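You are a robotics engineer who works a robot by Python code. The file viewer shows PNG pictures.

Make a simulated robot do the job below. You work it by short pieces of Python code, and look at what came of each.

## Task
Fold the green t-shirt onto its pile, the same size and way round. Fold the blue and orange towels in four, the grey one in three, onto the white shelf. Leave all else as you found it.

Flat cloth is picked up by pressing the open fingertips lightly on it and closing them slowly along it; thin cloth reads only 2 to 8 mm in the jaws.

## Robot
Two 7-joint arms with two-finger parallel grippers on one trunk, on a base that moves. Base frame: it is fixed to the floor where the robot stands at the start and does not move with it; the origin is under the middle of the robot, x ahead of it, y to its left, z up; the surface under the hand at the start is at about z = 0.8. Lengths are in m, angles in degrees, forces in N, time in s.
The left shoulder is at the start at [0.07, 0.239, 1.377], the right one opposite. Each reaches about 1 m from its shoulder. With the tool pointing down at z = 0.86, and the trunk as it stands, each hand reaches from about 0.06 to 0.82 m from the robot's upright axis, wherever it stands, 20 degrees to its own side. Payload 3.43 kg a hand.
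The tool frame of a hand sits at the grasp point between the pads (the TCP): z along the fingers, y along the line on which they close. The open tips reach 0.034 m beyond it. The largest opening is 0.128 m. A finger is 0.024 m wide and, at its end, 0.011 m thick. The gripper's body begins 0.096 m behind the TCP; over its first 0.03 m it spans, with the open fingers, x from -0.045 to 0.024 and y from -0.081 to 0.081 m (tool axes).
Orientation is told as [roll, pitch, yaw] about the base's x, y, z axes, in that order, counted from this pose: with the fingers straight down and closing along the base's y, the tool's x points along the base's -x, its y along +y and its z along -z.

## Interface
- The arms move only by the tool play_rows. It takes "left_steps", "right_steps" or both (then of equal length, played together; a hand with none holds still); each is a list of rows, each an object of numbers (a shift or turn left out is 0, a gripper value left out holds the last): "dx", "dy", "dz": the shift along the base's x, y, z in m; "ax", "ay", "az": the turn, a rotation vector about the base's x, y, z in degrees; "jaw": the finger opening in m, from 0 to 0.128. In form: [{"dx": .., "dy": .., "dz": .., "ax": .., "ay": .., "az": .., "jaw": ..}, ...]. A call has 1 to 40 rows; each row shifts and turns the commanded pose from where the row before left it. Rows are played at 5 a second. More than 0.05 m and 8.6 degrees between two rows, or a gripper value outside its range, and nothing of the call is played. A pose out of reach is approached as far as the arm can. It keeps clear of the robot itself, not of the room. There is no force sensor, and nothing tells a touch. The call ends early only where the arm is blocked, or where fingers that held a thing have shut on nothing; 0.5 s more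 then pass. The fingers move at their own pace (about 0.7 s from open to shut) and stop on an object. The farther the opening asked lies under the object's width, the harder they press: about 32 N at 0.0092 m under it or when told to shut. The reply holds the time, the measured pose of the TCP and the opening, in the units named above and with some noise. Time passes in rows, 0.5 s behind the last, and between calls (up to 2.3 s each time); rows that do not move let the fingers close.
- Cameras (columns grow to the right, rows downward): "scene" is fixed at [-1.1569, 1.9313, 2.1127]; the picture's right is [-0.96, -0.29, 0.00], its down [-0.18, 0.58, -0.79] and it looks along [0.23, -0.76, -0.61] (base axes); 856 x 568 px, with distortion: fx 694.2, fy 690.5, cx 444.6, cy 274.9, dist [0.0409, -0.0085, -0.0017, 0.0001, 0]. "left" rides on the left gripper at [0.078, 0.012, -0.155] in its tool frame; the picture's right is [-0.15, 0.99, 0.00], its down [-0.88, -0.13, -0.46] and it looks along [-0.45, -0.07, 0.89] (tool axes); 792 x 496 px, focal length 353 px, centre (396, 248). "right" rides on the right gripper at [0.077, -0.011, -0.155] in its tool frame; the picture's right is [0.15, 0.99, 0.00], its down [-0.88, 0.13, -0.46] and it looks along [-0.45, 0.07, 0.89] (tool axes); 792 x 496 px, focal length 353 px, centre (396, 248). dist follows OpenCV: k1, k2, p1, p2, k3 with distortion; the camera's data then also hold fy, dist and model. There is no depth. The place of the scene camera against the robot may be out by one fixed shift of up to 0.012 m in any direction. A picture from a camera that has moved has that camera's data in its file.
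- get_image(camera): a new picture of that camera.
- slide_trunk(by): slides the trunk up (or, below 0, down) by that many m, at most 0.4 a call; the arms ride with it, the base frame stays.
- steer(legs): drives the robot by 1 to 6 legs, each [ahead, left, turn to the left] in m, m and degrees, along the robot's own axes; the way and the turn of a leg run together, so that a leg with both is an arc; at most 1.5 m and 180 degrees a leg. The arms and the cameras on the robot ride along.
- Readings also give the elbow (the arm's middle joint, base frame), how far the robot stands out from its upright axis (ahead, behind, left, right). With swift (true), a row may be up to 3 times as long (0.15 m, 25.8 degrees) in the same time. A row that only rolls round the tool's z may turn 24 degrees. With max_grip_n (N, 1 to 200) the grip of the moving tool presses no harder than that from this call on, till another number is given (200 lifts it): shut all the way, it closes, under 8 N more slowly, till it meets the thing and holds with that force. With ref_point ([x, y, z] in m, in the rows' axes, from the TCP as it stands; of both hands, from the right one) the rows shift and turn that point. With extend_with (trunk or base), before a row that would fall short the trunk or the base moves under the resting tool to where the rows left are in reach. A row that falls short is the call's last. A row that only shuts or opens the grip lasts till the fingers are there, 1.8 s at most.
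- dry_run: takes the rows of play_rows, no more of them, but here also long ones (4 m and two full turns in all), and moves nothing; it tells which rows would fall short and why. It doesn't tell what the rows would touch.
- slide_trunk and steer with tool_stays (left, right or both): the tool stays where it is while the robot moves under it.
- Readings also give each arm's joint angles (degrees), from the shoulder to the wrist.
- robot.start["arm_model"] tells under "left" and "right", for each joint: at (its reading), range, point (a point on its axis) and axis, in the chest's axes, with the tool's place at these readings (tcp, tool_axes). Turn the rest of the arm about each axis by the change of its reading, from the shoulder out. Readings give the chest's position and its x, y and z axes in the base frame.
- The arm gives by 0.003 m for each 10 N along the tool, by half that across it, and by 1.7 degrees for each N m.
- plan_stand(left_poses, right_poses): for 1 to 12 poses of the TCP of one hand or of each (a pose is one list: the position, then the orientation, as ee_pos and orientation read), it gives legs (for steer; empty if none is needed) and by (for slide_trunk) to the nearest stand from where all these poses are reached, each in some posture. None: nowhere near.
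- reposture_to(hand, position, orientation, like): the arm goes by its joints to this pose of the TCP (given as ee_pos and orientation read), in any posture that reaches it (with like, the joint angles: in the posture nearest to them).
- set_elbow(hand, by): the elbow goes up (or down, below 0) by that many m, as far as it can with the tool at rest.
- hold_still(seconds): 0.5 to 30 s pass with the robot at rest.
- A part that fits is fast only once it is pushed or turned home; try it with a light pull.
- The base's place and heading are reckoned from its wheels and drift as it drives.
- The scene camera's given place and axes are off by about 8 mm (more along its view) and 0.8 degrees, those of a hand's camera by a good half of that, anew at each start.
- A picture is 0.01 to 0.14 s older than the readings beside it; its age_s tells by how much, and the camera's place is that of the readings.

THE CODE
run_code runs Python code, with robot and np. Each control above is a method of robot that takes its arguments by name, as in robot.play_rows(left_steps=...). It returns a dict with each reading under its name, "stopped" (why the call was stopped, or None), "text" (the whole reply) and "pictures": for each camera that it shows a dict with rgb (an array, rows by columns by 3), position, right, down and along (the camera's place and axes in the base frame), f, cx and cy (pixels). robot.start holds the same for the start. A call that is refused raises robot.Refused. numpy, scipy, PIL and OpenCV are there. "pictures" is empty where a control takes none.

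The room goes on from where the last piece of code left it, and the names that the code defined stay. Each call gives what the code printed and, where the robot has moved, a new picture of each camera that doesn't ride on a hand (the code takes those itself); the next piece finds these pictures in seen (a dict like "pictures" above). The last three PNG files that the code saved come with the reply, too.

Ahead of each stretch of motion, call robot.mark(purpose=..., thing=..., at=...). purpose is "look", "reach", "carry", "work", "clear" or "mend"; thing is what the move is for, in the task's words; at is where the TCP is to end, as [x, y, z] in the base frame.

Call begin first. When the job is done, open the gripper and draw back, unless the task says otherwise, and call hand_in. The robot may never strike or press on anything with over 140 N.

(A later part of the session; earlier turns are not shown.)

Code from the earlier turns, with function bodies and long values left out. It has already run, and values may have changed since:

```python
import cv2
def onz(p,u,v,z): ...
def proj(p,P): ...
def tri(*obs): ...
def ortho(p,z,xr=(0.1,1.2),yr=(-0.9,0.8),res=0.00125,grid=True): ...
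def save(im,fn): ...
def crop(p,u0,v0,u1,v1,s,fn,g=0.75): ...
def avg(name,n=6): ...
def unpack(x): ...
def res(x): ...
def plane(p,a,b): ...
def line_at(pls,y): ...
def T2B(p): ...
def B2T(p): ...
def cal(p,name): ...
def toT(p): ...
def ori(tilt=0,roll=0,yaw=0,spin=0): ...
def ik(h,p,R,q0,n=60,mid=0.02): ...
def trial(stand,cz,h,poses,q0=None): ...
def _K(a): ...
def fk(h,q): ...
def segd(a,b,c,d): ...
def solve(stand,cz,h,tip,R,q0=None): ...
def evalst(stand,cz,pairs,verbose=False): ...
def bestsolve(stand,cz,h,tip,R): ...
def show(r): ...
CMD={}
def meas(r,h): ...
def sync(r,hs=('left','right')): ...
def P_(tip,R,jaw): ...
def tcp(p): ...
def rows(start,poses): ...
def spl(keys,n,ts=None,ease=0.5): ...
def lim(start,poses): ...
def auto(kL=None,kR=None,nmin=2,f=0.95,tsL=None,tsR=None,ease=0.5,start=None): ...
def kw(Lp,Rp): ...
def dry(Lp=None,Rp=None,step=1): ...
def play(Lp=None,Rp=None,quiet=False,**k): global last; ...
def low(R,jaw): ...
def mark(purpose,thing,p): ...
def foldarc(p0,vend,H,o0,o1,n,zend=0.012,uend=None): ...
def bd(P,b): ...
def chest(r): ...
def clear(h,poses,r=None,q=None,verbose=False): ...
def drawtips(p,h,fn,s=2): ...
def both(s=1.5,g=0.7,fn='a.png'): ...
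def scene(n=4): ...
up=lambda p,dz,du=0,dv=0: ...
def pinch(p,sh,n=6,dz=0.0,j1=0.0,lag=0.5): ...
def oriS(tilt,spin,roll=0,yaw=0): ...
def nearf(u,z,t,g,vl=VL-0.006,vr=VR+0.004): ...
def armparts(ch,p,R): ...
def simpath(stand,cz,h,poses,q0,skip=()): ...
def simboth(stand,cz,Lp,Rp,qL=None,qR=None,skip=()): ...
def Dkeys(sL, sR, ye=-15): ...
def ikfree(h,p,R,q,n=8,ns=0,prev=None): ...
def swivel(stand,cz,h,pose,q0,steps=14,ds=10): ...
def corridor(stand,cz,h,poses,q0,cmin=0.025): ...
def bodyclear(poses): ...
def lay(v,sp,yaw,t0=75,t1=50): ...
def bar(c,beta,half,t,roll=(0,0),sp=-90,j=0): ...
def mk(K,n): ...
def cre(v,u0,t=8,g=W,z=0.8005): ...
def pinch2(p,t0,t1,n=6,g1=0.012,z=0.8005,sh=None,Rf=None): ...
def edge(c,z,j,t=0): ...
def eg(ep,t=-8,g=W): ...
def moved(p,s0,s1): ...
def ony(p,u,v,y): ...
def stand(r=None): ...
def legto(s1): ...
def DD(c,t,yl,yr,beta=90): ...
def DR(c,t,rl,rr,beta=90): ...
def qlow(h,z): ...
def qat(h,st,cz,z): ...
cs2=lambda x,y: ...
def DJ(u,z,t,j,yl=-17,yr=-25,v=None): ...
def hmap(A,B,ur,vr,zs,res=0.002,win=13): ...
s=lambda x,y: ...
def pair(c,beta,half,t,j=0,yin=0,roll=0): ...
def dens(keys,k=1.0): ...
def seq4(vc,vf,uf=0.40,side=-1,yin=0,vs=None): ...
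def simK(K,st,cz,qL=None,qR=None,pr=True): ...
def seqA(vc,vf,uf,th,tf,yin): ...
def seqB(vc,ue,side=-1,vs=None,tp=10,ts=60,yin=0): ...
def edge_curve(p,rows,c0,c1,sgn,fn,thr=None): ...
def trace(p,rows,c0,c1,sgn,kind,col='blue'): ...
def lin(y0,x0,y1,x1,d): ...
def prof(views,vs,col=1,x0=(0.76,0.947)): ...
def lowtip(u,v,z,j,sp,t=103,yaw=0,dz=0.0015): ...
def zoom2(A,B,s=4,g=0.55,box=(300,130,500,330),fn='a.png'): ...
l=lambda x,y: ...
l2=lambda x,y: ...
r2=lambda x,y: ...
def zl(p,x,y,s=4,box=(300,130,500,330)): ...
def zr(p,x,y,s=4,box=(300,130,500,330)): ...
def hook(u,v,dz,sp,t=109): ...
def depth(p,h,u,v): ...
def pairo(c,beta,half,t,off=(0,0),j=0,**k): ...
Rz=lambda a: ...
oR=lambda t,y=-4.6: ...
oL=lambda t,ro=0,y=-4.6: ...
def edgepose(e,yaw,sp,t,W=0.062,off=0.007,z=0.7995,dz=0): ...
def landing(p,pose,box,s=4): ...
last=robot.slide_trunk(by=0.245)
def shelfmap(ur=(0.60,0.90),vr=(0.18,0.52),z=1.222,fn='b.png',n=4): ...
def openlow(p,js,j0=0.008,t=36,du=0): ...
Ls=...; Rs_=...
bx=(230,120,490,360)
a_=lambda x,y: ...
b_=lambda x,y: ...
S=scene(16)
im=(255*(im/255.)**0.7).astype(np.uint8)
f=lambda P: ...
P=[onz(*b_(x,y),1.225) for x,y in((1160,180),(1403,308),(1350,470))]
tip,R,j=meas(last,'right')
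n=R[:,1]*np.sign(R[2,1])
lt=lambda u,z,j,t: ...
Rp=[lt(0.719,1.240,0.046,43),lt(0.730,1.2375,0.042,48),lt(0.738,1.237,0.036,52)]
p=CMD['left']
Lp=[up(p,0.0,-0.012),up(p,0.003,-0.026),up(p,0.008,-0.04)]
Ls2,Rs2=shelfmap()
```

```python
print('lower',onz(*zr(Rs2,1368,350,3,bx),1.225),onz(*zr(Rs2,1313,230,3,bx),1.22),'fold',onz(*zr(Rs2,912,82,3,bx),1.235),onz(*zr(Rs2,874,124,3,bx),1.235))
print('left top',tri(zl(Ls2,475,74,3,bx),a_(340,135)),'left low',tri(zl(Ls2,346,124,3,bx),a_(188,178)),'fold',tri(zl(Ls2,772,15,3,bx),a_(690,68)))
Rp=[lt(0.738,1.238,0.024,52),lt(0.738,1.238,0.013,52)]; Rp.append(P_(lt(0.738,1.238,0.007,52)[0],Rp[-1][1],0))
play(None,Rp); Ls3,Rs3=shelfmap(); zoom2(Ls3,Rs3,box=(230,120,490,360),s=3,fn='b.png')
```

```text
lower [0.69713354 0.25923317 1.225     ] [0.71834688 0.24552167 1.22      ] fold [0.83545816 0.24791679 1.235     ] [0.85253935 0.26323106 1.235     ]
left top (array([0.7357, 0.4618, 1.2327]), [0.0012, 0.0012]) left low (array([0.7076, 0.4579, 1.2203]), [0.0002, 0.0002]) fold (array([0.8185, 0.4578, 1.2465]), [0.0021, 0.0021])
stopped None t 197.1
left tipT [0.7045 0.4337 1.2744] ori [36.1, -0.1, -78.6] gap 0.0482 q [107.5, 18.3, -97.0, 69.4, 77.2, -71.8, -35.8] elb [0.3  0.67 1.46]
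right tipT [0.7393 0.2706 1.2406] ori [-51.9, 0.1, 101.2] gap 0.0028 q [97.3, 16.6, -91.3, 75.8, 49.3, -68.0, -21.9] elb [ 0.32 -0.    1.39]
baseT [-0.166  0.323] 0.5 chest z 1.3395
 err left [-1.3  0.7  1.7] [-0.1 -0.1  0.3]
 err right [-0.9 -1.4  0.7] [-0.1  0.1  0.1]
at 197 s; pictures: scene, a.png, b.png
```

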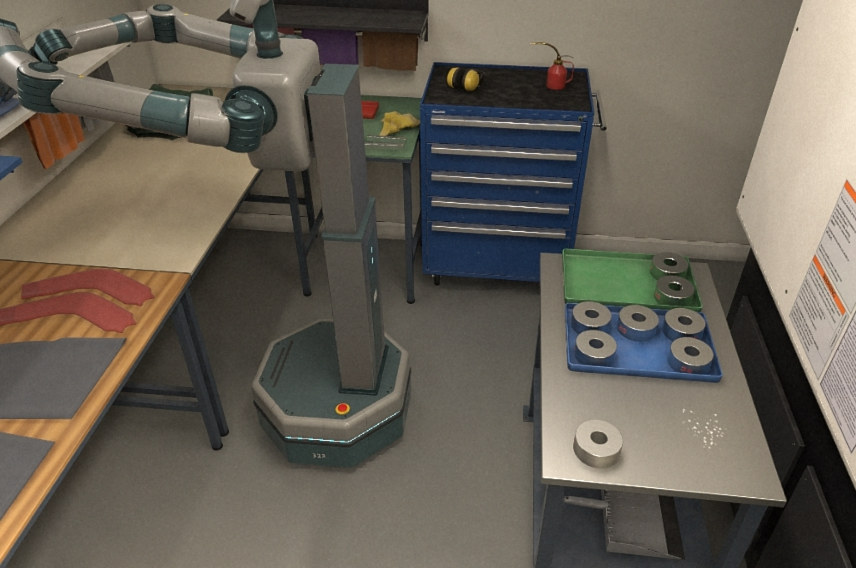

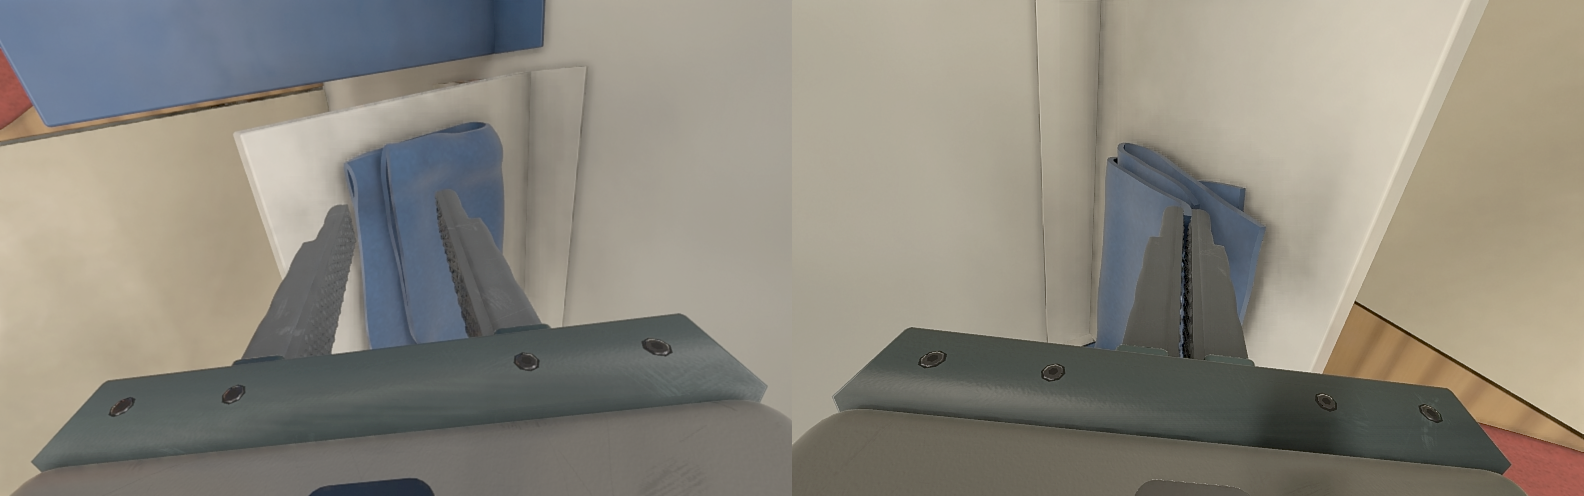

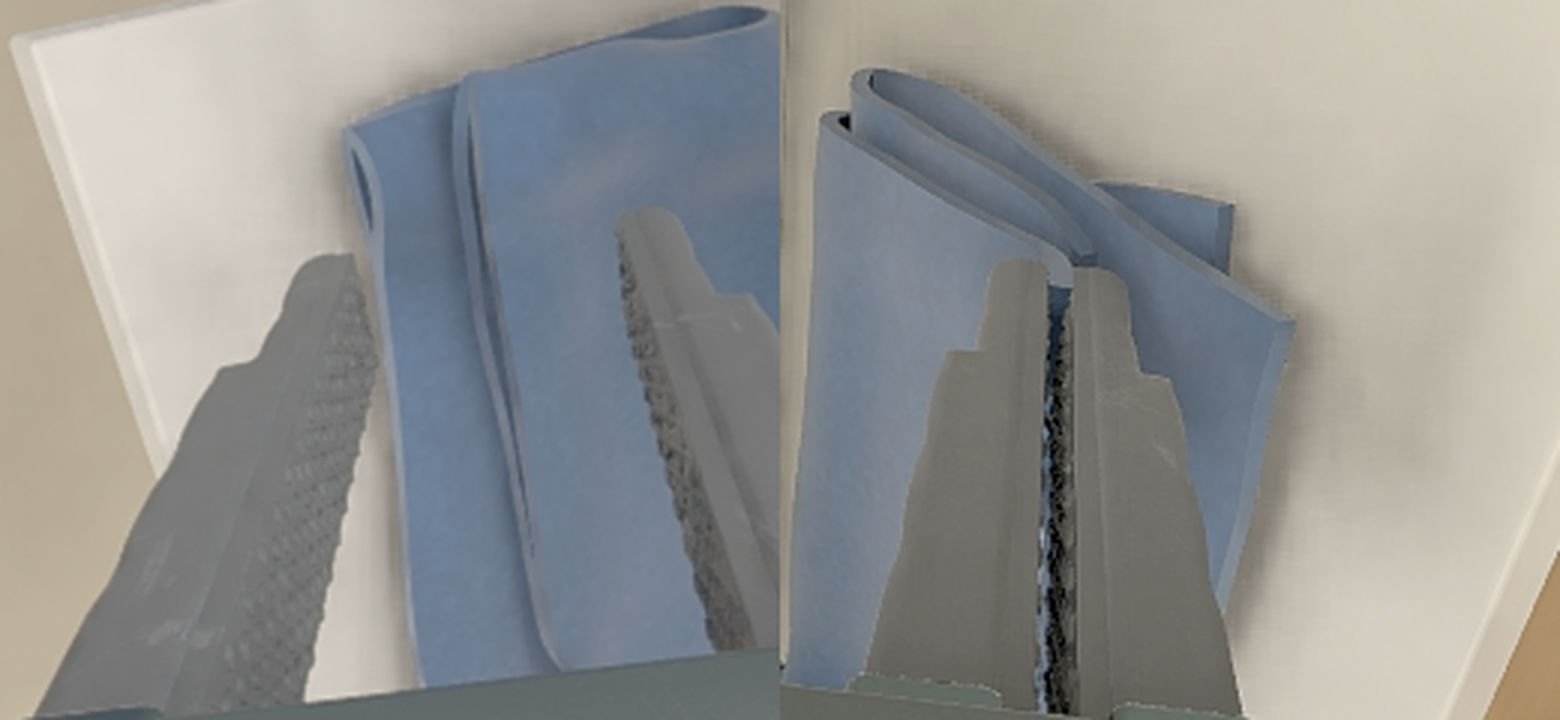

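```python
def nearcorner(u,v,z,j,t,sp):
    "pose from the lowest (outer) corner of the near finger"
    R=ori(t,0,0,sp); n=R[:,1]*np.sign(R[2,1]); return P_(np.array([u,v,z])+n*(j/2+0.011),R,j)
k1=nearcorner(0.710,0.434,1.256,0.046,25,-90); k2=nearcorner(0.7135,0.434,1.2225,0.046,22,-90)
Lp,_=auto([k1,k2],None,nmin=5,ease=0.5)
a=simpath(stand(),1.34,'left',Lp,last['left_joint angles']); print(a[:2]); r=dry(Lp)
if 'every row' in r['text']:
    mark('mend','blue towel',k2); play(Lp); Ls4,Rs4=shelfmap(); zoom2(Ls4,Rs4,box=(230,120,490,360),s=3,fn='b.png')
```

```text
((-17, 4, 3), (0.107, 'body', 'white', 4))
every row is in reach
stopped None t 198.7
left tipT [0.7448 0.4329 1.2405] ori [22.3, 0.0, -78.9] gap 0.0448 q [102.3, 0.5, -92.0, 24.3, 87.8, -79.7, -66.1] elb [0.32 0.54 1.43]
right tipT [0.7379 0.2699 1.2417] ori [-52.0, 0.0, 101.2] gap 0.0028 q [97.3, 16.6, -91.3, 75.8, 49.4, -68.1, -21.9] elb [ 0.32 -0.    1.39]
baseT [-0.166  0.323] 0.5 chest z 1.3396
 err left [-0.2 -1.1  5.3] [ 0.  -0.3 -0. ]
 err right [-2.2 -2.1  1.7] [-0.  -0.   0.1]
at 199 s; pictures: scene, a.png, b.png
```

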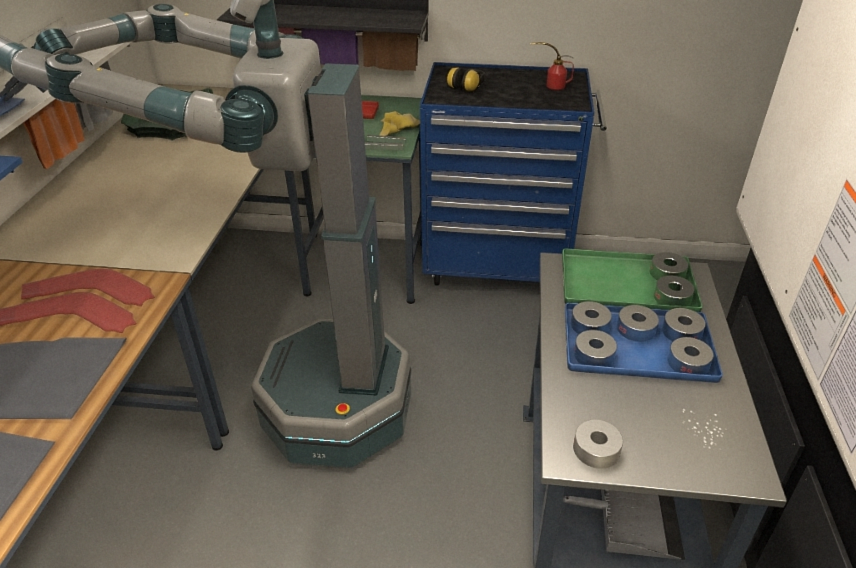

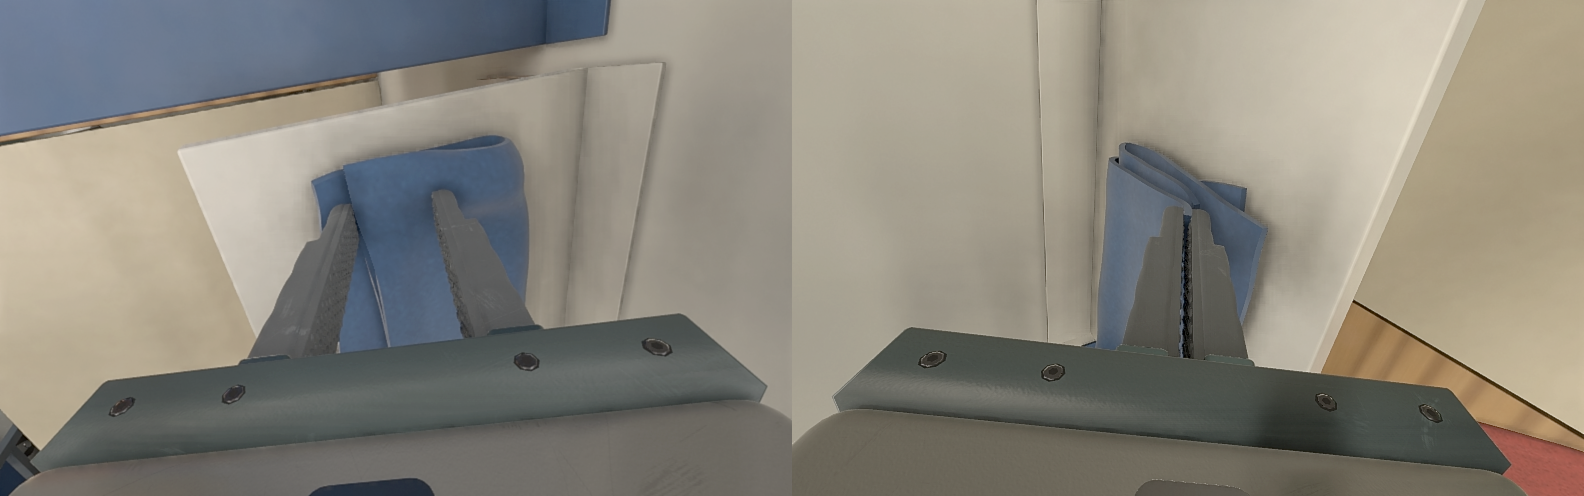

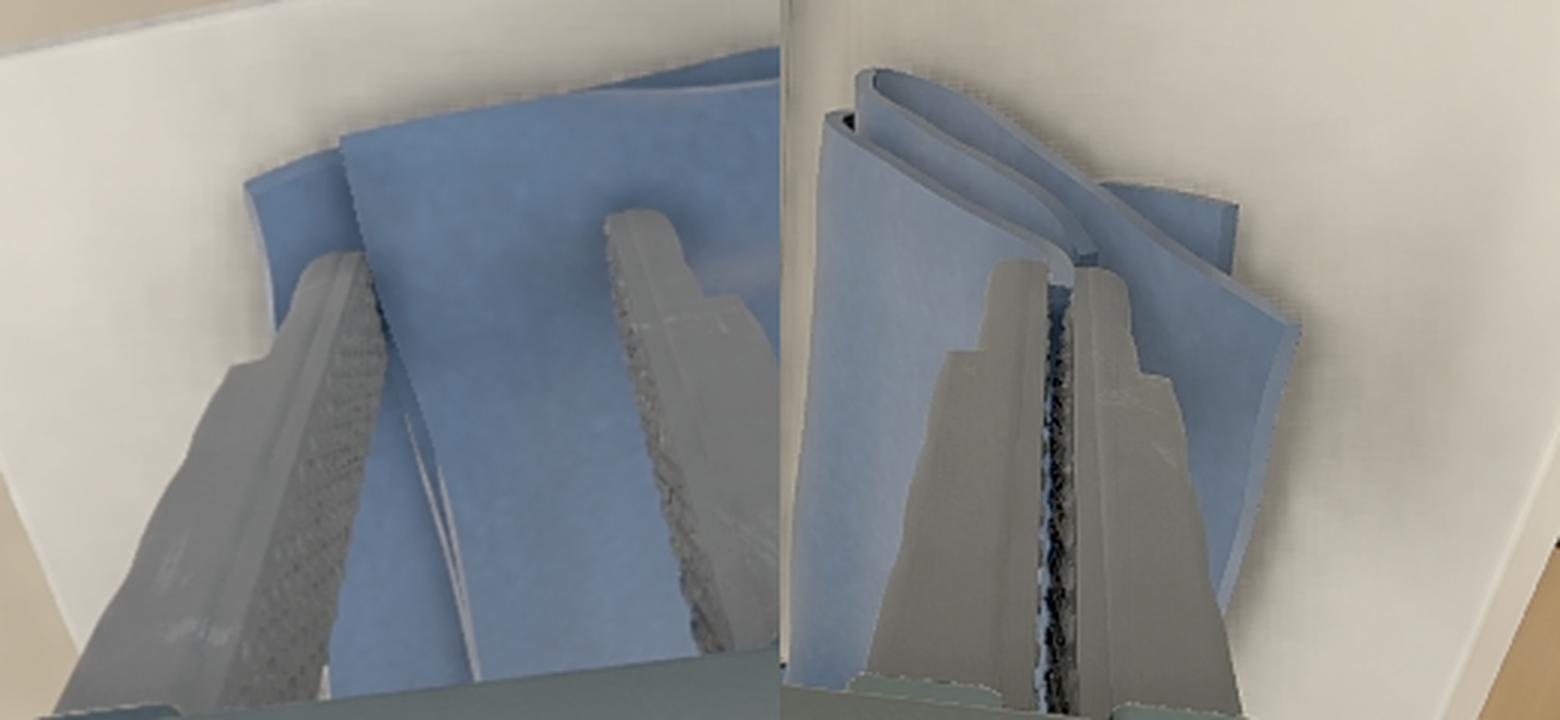

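```python
Lp=[nearcorner(0.7135,0.434,1.2232,j,t,-90) for j,t in((0.040,21),(0.033,21),(0.026,22),(0.019,24),(0.013,26))]; Lp.append(P_(Lp[-1][0],Lp[-1][1],0))
p=CMD['right']; Rp=[P_(p[0]+[-0.031*s,0,0.003*min(1,2*s)],ori(52+4*s,0,0,90),0) for s in (0.15,0.38,0.62,0.85,1,1)]
r=dry(Lp,Rp)
if 'every row' in r['text']:
    mark('mend','blue towel',Lp[-1]); play(Lp,Rp); Ls5,Rs5=shelfmap(); zoom2(Ls5,Rs5,box=(260,110,520,350),s=3,fn='b.png')
```

```text
every row is in reach
stopped None t 201.3
left tipT [0.7285 0.4337 1.2364] ori [26.4, -0.1, -79.0] gap 0.0028 q [103.5, 10.3, -95.6, 48.0, 85.8, -75.4, -51.6] elb [0.32 0.61 1.44]
right tipT [0.7073 0.2706 1.2441] ori [-55.8, 0.0, 101.2] gap 0.0028 q [97.0, 19.8, -91.8, 86.4, 43.0, -71.6, -14.3] elb [ 0.32 -0.03  1.39]
baseT [-0.166  0.323] 0.5 chest z 1.3397
 err left [-0.8 -0.3  5.6] [-0.1 -0.4 -0.1]
 err right [-1.9 -1.4  1.1] [-0.   0.2  0.1]
at 201 s; pictures: scene, a.png, b.png
```

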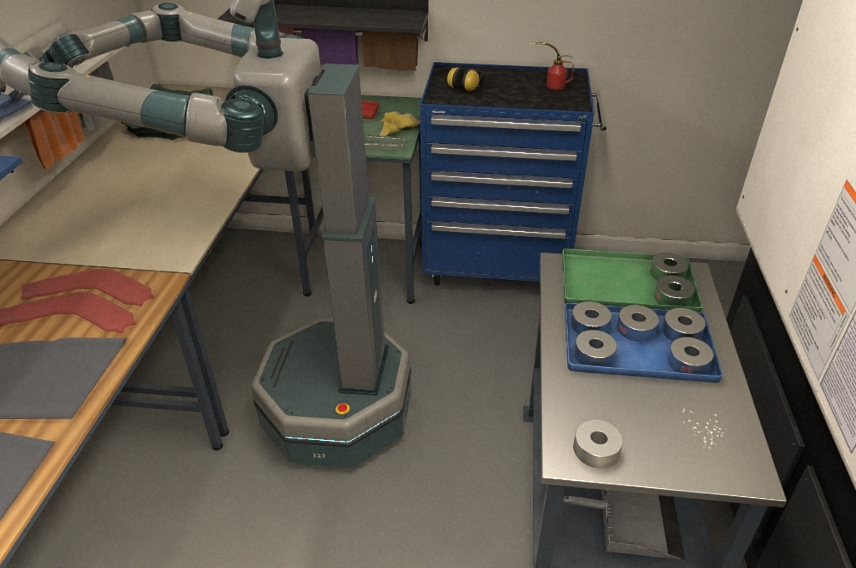

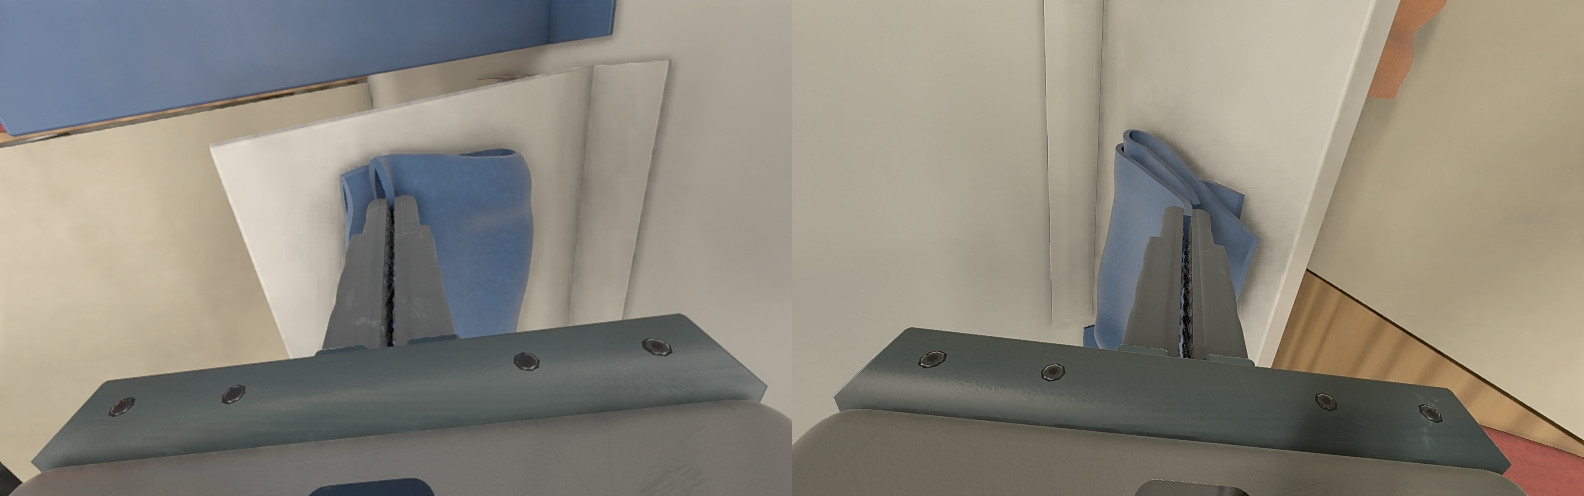

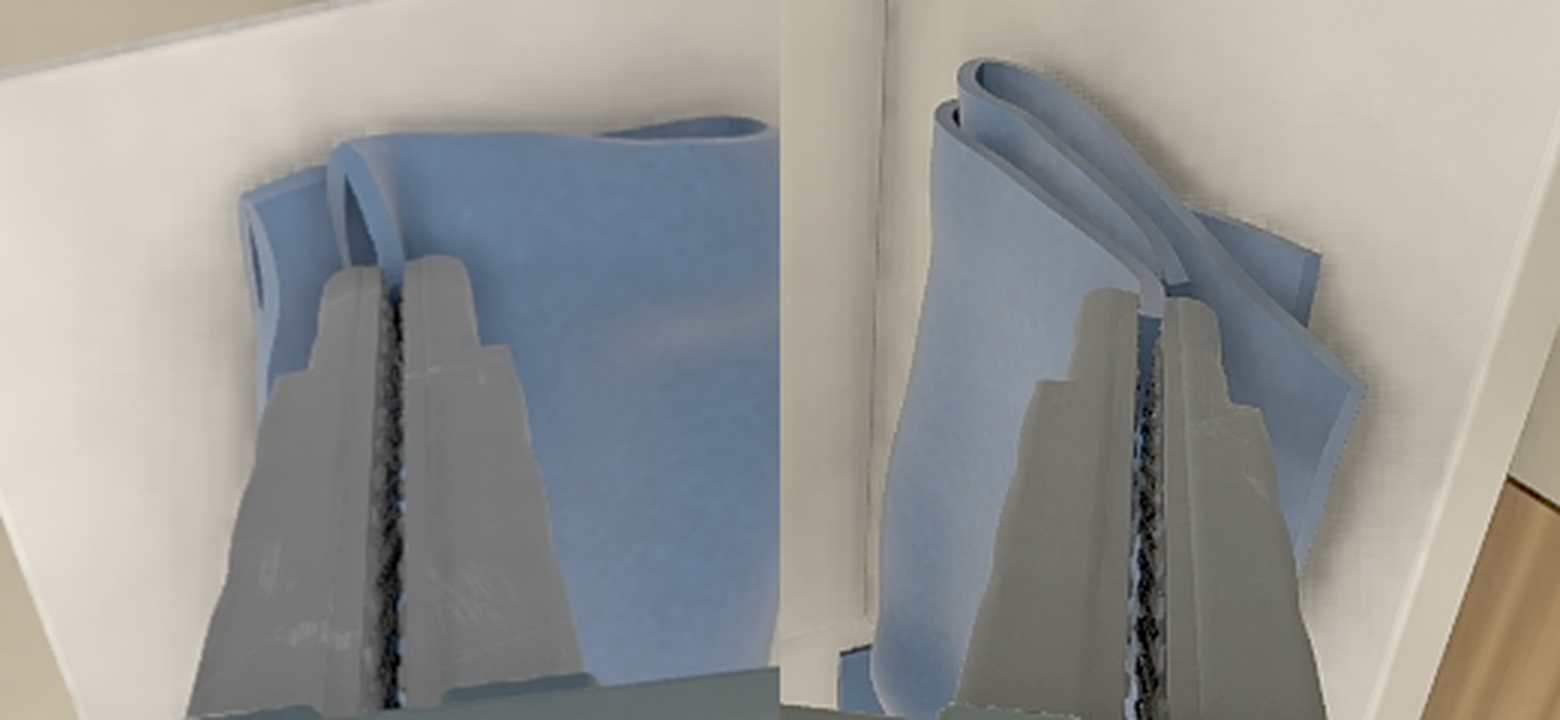

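```python
bx2=(260,110,520,350); a_=lambda x,y:zl(Ls5,x,y,3,bx2); b_=lambda x,y:zr(Rs5,x,y,3,bx2)
print('R lower',onz(*b_(1367,385),1.225),onz(*b_(1320,255),1.22),'fold',onz(*b_(958,78),1.235),onz(*b_(935,114),1.235),'third',onz(*b_(1188,282),1.236))
print('L lower',onz(*a_(240,195),1.222),'top',onz(*a_(335,150),1.238),'fold',onz(Ls5,522,155,1.238),onz(Ls5,533,215,1.238),onz(Ls5,520,320,1.238))
save(np.hstack([ortho(Ls5,1.228,(0.62,0.90),(0.18,0.52),0.0005),ortho(Rs5,1.228,(0.62,0.90),(0.18,0.52),0.0005)]),'a.png')
```

```text
R lower [0.66897821 0.26333253 1.225     ] [0.69196563 0.24796444 1.22      ] fold [0.8185781  0.24447308 1.235     ] [0.83137993 0.25700133 1.235     ] third [0.70938089 0.25883543 1.236     ]
L lower [0.70606196 0.46013649 1.222     ] top [0.72001903 0.46747575 1.238     ] fold [0.82282758 0.44570526 1.238     ] [0.83393769 0.4001197  1.238     ] [0.82312498 0.30998931 1.238     ]
at 201 s; pictures: a.png
```

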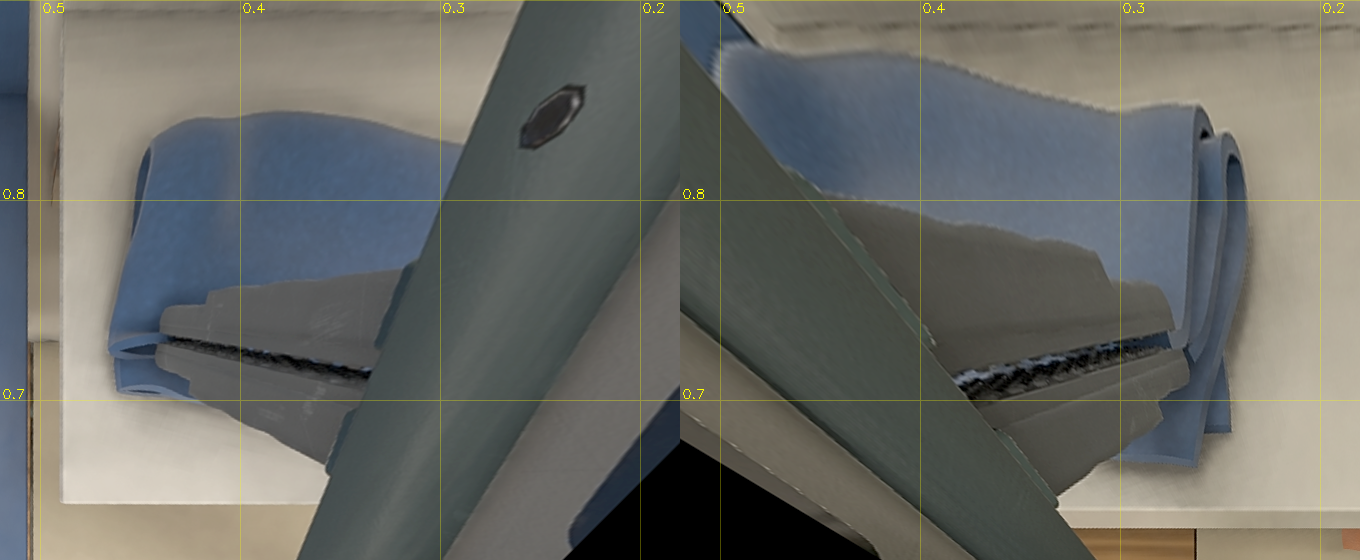

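```python
from scipy.spatial import cKDTree
def handpts(p):
    tip,R,j=p; o=tip-0.034*R[:,2]; P=[]
    for x in np.linspace(-0.045,0.03,6):
        for y in np.linspace(-0.081,0.081,12):
            for z in np.linspace(-0.096,-0.15,5): P.append((x,y,z))
    for sy in(-1,1):
        for x in(-0.013,0,0.013):
            for y in(0,0.016):
                for z in np.linspace(-0.096,0.034,14): P.append((x,sy*(j/2+y),z))
    for z in np.linspace(-0.15,-0.29,10):
        for a in np.linspace(0,6.28,14): P.append((0.052*np.cos(a),0.052*np.sin(a),z))
    return np.array(P)@R.T+o
def handgap(a,b): return round(float(cKDTree(handpts(a)).query(handpts(b))[0].min()),3)
def nearc(u,v,z,j,t,sp,yaw=0):
    R=ori(t,0,yaw,sp); n=R[:,1]*np.sign(R[2,1]); return P_(np.array([u,v,z])+n*(j/2+0.011),R,j)
for v in (0.315,0.325,0.335):
    for yaw in(-30,-40,-50):
        for t in (45,55):
            p=nearc(0.687,v,1.221,0.04,t,-90,yaw); a=simpath(stand(),1.34,'left',dens([CMD['left'],up(p,0.03),p]),last['left_joint angles'])
            print(v,yaw,t,handgap(p,CMD['right']),handgap(up(p,0,0.012),up(CMD['right'],0,-0.01)),a[:2])
```

```text
0.315 -30 45 0.002 0.002 ((17, 4, 0), (0.078, 'body', 'white', 6))
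0.315 -30 55 0.003 0.006 ((17, 4, 0), (0.069, 'body', 'white', 6))
0.315 -40 45 0.003 0.002 ((17, 4, 0), (0.068, 'body', 'white', 7))
0.315 -40 55 0.004 0.006 ((17, 4, 0), (0.055, 'body', 'white', 7))
0.315 -50 45 0.003 0.003 ((17, 4, 0), (0.06, 'body', 'white', 8))
0.315 -50 55 0.007 0.005 ((17, 4, 0), (0.042, 'body', 'white', 8))
0.325 -30 45 0.001 0.002 ((17, 4, 0), (0.078, 'body', 'white', 6))
0.325 -30 55 0.004 0.007 ((17, 4, 0), (0.069, 'body', 'white', 6))
0.325 -40 45 0.003 0.002 ((17, 4, 0), (0.068, 'body', 'white', 7))
0.325 -40 55 0.009 0.005 ((17, 4, 0), (0.055, 'body', 'white', 7))
0.325 -50 45 0.006 0.006 ((17, 4, 0), (0.06, 'body', 'white', 8))
0.325 -50 55 0.009 0.011 ((17, 4, 0), (0.042, 'body', 'white', 8))
0.335 -30 45 0.003 0.003 ((17, 4, 0), (0.078, 'body', 'white', 6))
0.335 -30 55 0.008 0.006 ((17, 4, 0), (0.069, 'body', 'white', 6))
0.335 -40 45 0.005 0.011 ((17, 4, 0), (0.068, 'body', 'white', 7))
0.335 -40 55 0.014 0.012 ((17, 4, 0), (0.055, 'body', 'white', 7))
0.335 -50 45 0.008 0.015 ((17, 4, 0), (0.06, 'body', 'white', 8))
0.335 -50 55 0.015 0.02 ((17, 4, 0), (0.042, 'body', 'white', 8))
at 201 s; pictures: none, as the robot has not moved
```

```python
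pR=CMD['right']
for yr in (15,22):
    qR=P_(pR[0]+[0,0,0.003],ori(56,0,yr,90),0); b=simpath(stand(),1.34,'right',dens([pR,qR]),last['right_joint angles']); print('R',yr,b[:2])
    for v in (0.32,0.33):
        for yaw in(-30,-40):
            for t in (50,58):
                p=nearc(0.687,v,1.221,0.04,t,-90,yaw); a=simpath(stand(),1.34,'left',dens([CMD['left'],up(p,0.03),p]),last['left_joint angles'])
                print('  ',v,yaw,t,handgap(p,qR),handgap(up(p,0,0.012),up(qR,0,-0.01)),handgap(up(p,0.025,-0.005),qR),a[1])
```

```text
R 15 ((42, 2, 0), (0.08, 'hand', 'white', 0))
   0.32 -30 50 0.007 0.01 0.011 (0.073, 'body', 'white', 6)
   0.32 -30 58 0.011 0.009 0.016 (0.067, 'body', 'white', 7)
   0.32 -40 50 0.006 0.011 0.015 (0.061, 'body', 'white', 7)
   0.32 -40 58 0.011 0.01 0.018 (0.052, 'body', 'white', 7)
   0.33 -30 50 0.008 0.018 0.017 (0.073, 'body', 'white', 6)
   0.33 -30 58 0.021 0.018 0.025 (0.067, 'body', 'white', 7)
   0.33 -40 50 0.012 0.017 0.022 (0.061, 'body', 'white', 7)
   0.33 -40 58 0.018 0.018 0.026 (0.052, 'body', 'white', 7)
R 22 ((42, 2, 0), (0.073, 'body', 'white', 3))
   0.32 -30 50 0.006 0.016 0.018 (0.073, 'body', 'white', 6)
   0.32 -30 58 0.011 0.016 0.024 (0.067, 'body', 'white', 7)
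   0.32 -40 50 0.007 0.012 0.017 (0.061, 'body', 'white', 7)
   0.32 -40 58 0.01 0.011 0.02 (0.052, 'body', 'white', 7)
   0.33 -30 50 0.015 0.023 0.026 (0.073, 'body', 'white', 6)
   0.33 -30 58 0.02 0.023 0.031 (0.067, 'body', 'white', 7)
   0.33 -40 50 0.013 0.018 0.023 (0.061, 'body', 'white', 7)
   0.33 -40 58 0.018 0.018 0.028 (0.052, 'body', 'white', 7)
at 201 s; pictures: none, as the robot has not moved
```

```python
anc=nearc(0.687,0.335,1.221,0.04,58,-90,-30)
r1=nearcorner(0.7135,0.434,1.229,0.022,26,-90); r2=nearcorner(0.703,0.432,1.243,0.036,31,-90)
tail=spl([r2,P_(up(anc,0.035,-0.005,0.04)[0],ori(47,0,-17,-90),0.04),up(anc,0.02,-0.002)],5,ease=0.3)
Lp=[r1,r2]+tail; qR=P_(pR[0]+[0,0,0.002],ori(56,0,17,90),0); Rp=[pR,pR]+spl([pR,qR],5)
print(lim(CMD['left'],Lp),[handgap(a,b) for a,b in zip(Lp,Rp)]); a,b,d=simboth(stand(),1.34,Lp,Rp); print(a[:2],b[:2],d); r=dry(Lp,Rp)
if 'every row' in r['text'] and max(lim(CMD['left'],Lp))<1:
    mark('mend','blue towel',anc); play(Lp,Rp); Ls6,Rs6=shelfmap(ur=(0.62,0.90),z=1.225)
```

```text
(np.float64(0.5483676077091153), np.float64(1.064191187798343)) [0.067, 0.065, 0.058, 0.048, 0.04, 0.035, 0.031]
((14, 4, 0), (0.079, 'body', 'white', 6)) ((42, 2, 1), (0.078, 'body', 'white', 6)) 0.081
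every row is in reach
at 201 s; pictures: scene
```

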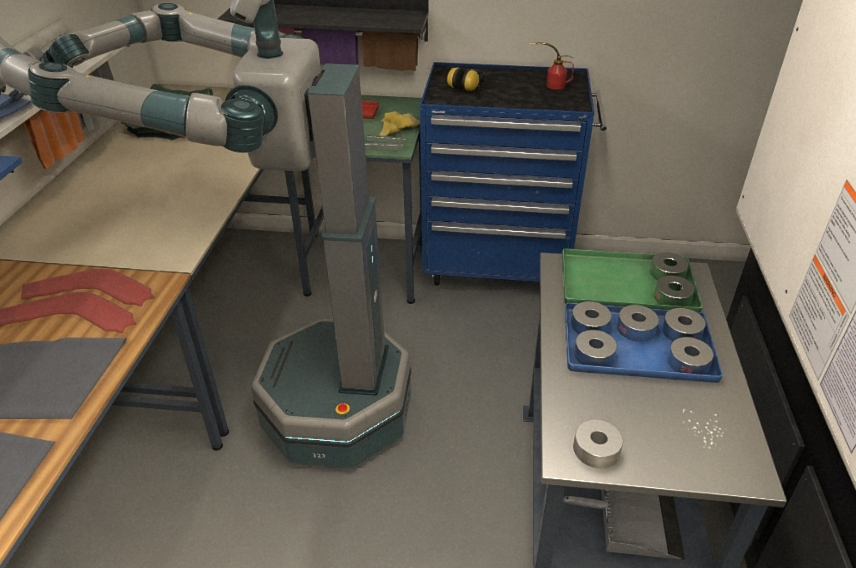

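```python
tail=spl([r2,P_(up(anc,0.035,-0.005,0.04)[0],ori(47,0,-17,-90),0.04),up(anc,0.02,-0.002)],6,ease=0.3)
Lp=[r1,r2]+tail; Rp=[pR,pR]+spl([pR,qR],6); print(lim(CMD['left'],Lp))
mark('mend','blue towel',anc); play(Lp,Rp); Ls6,Rs6=shelfmap(ur=(0.62,0.90),z=1.225)
```

```text
(np.float64(0.47125577282217335), np.float64(0.8823210638365342))
stopped None t 204.2
left tipT [0.6982 0.3269 1.2693] ori [58.2, 0.0, -108.8] gap 0.0396 q [99.9, 24.9, -94.4, 85.8, 59.8, -43.1, -42.3] elb [0.3  0.72 1.41]
right tipT [0.7076 0.2704 1.2457] ori [-56.0, 0.0, 118.0] gap 0.0028 q [96.7, 26.8, -91.2, 88.3, 50.3, -55.4, -30.8] elb [ 0.3  -0.08  1.38]
baseT [-0.166  0.323] 0.5 chest z 1.3395
 err left [-1.   0.1  2. ] [-0.1 -0.2  0.1]
 err right [-1.6 -1.6  0.7] [-0.  -0.  -0.1]
at 204 s; pictures: scene, a.png, b.png
```

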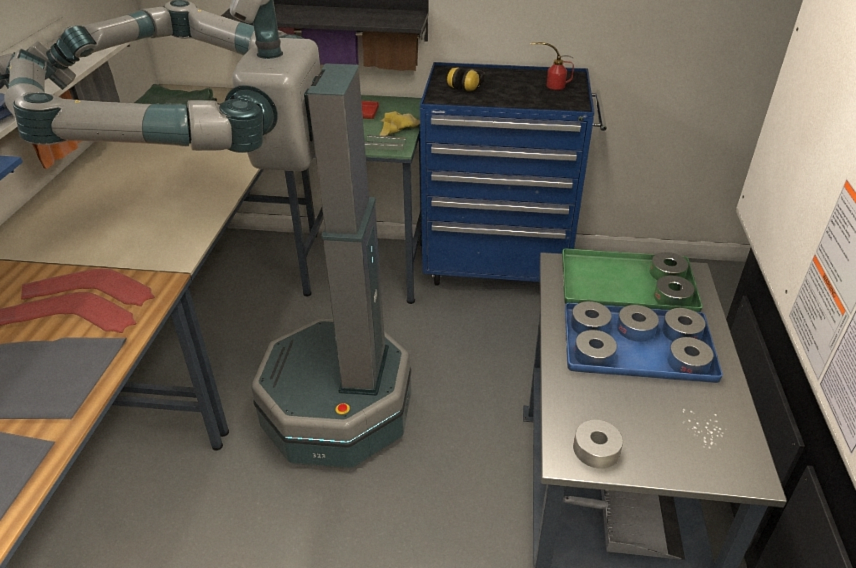

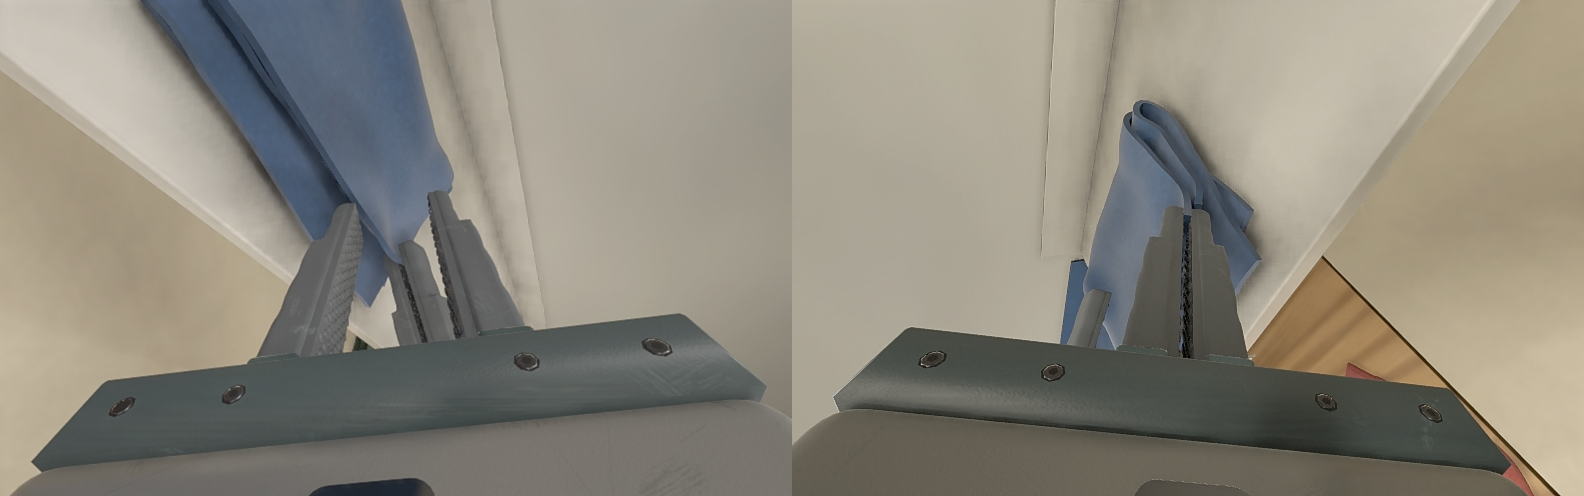

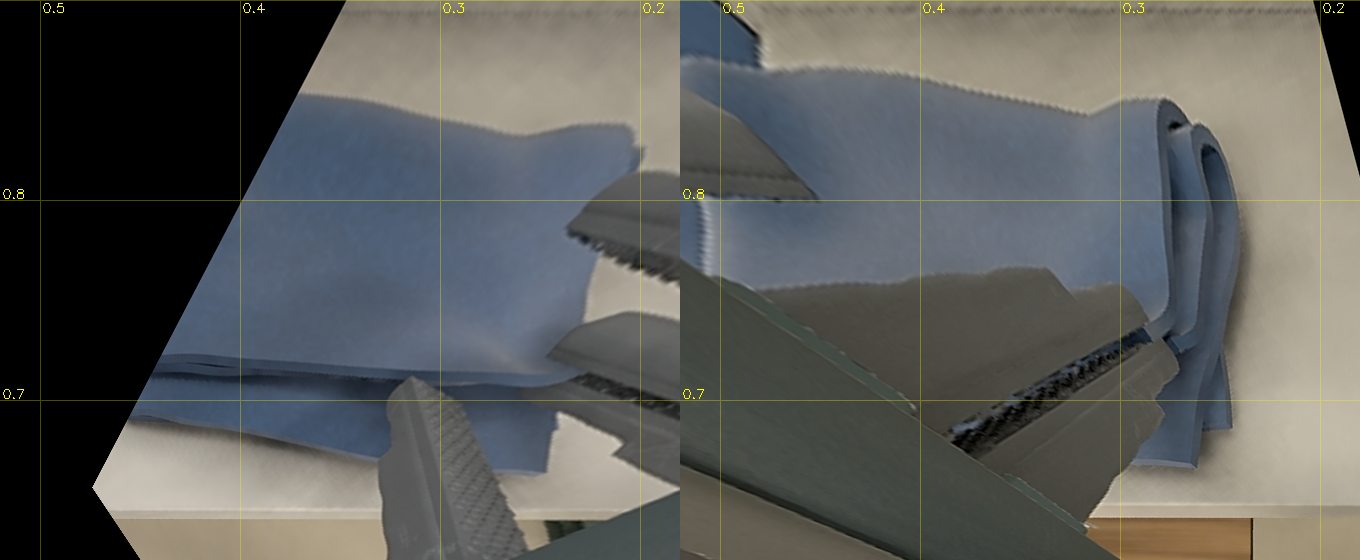

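```python
anc=nearc(0.682,0.335,1.2185,0.04,58,-90,-30)
Lp=[up(anc,0.008),anc,anc]+[up(anc,0,du) for du in (0.005,0.011,0.016)]
Rp=[qR,qR,qR]+[up(qR,0,du) for du in (-0.003,-0.006,-0.009)]
print([handgap(a,b) for a,b in zip(Lp,Rp)])
mark('mend','blue towel',Lp[-1]); play(Lp,Rp); Ls7,Rs7=shelfmap(ur=(0.62,0.90),z=1.225)
```

```text
[0.027, 0.024, 0.024, 0.024, 0.024, 0.025]
stopped None t 206.6
left tipT [0.7106 0.3261 1.2507] ori [58.5, 0.0, -108.9] gap 0.0388 q [97.9, 24.0, -94.4, 83.0, 58.9, -41.0, -43.5] elb [0.3  0.71 1.39]
right tipT [0.6991 0.2709 1.2464] ori [-56.0, 0.0, 118.0] gap 0.0028 q [96.7, 27.2, -91.0, 89.9, 49.7, -56.3, -29.9] elb [ 0.3  -0.08  1.38]
baseT [-0.166  0.323] 0.5 chest z 1.3396
 err left [-1.6 -0.7  5.9] [-0.2 -0.4 -0. ]
 err right [-1.  -1.1  1.4] [-0.  -0.  -0.1]
at 207 s; pictures: scene, a.png, b.png
```

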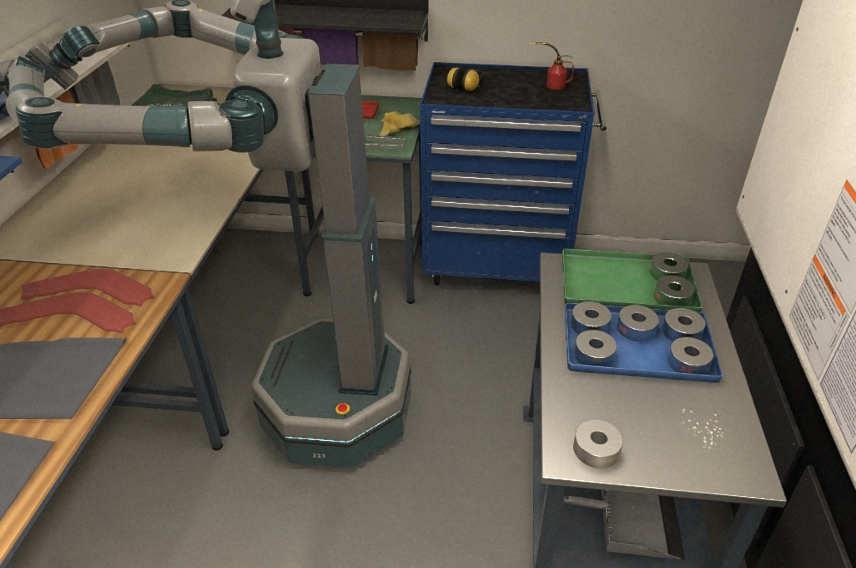

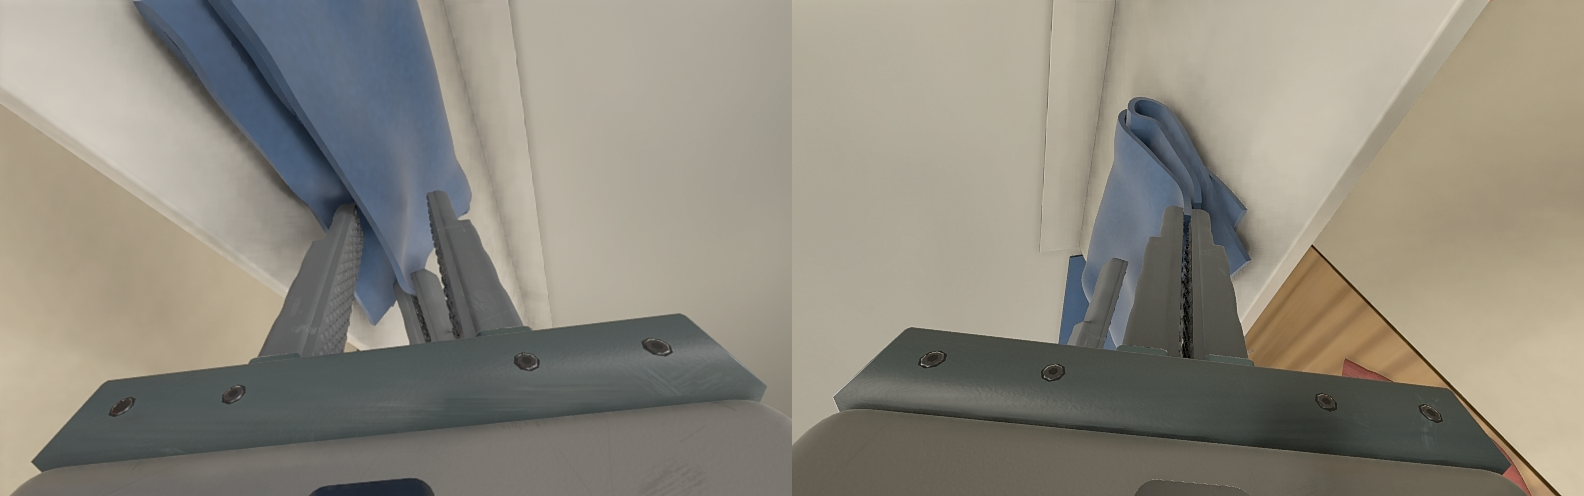

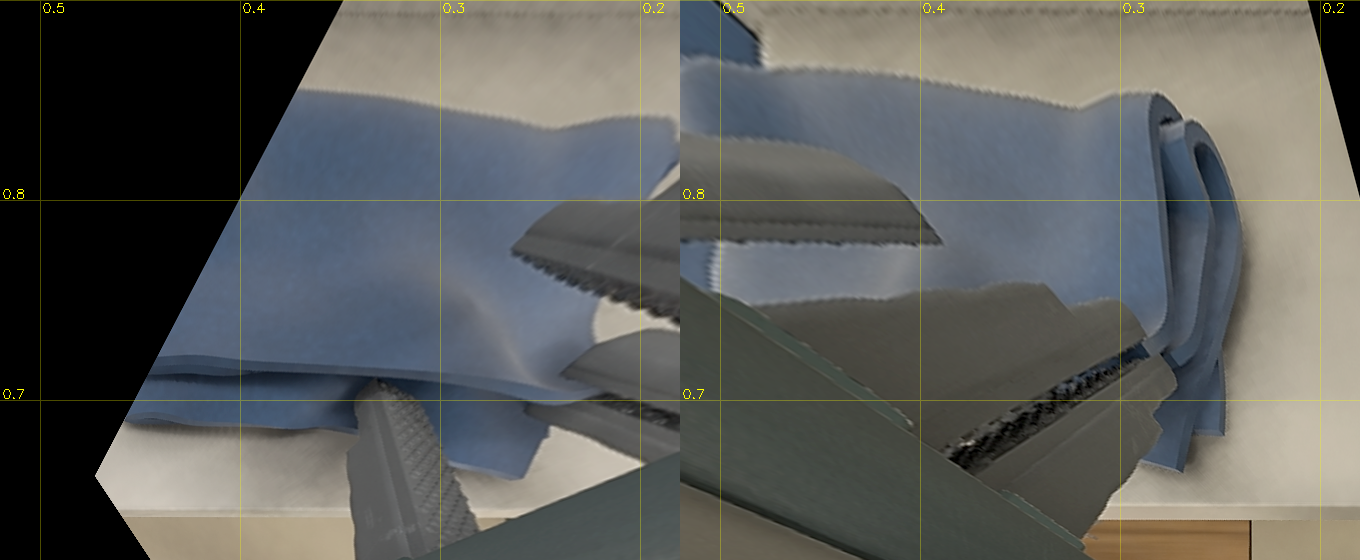

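```python
Ls7=toT(cal(avg('left',10),'left')); Rs7=toT(cal(avg('right',10),'right'))
crop(Ls7,220,60,490,340,4.5,'a.png',0.55); crop(Rs7,290,80,480,300,5.5,'b.png',0.55)
for h in ('left','right'):
    tip,R,j=meas(last,h); n=R[:,1]*np.sign(R[2,1]); print(h,'lower pad edge',[(tip-n*j/2+R[:,0]*x).round(4) for x in(0.012,-0.012)])
```

```text
left lower pad edge [array([0.7078, 0.3416, 1.2342]), array([0.6958, 0.3208, 1.2342])]
right lower pad edge [array([0.7019, 0.2592, 1.2452]), array([0.6949, 0.2822, 1.2452])]
at 207 s; pictures: a.png, b.png
```

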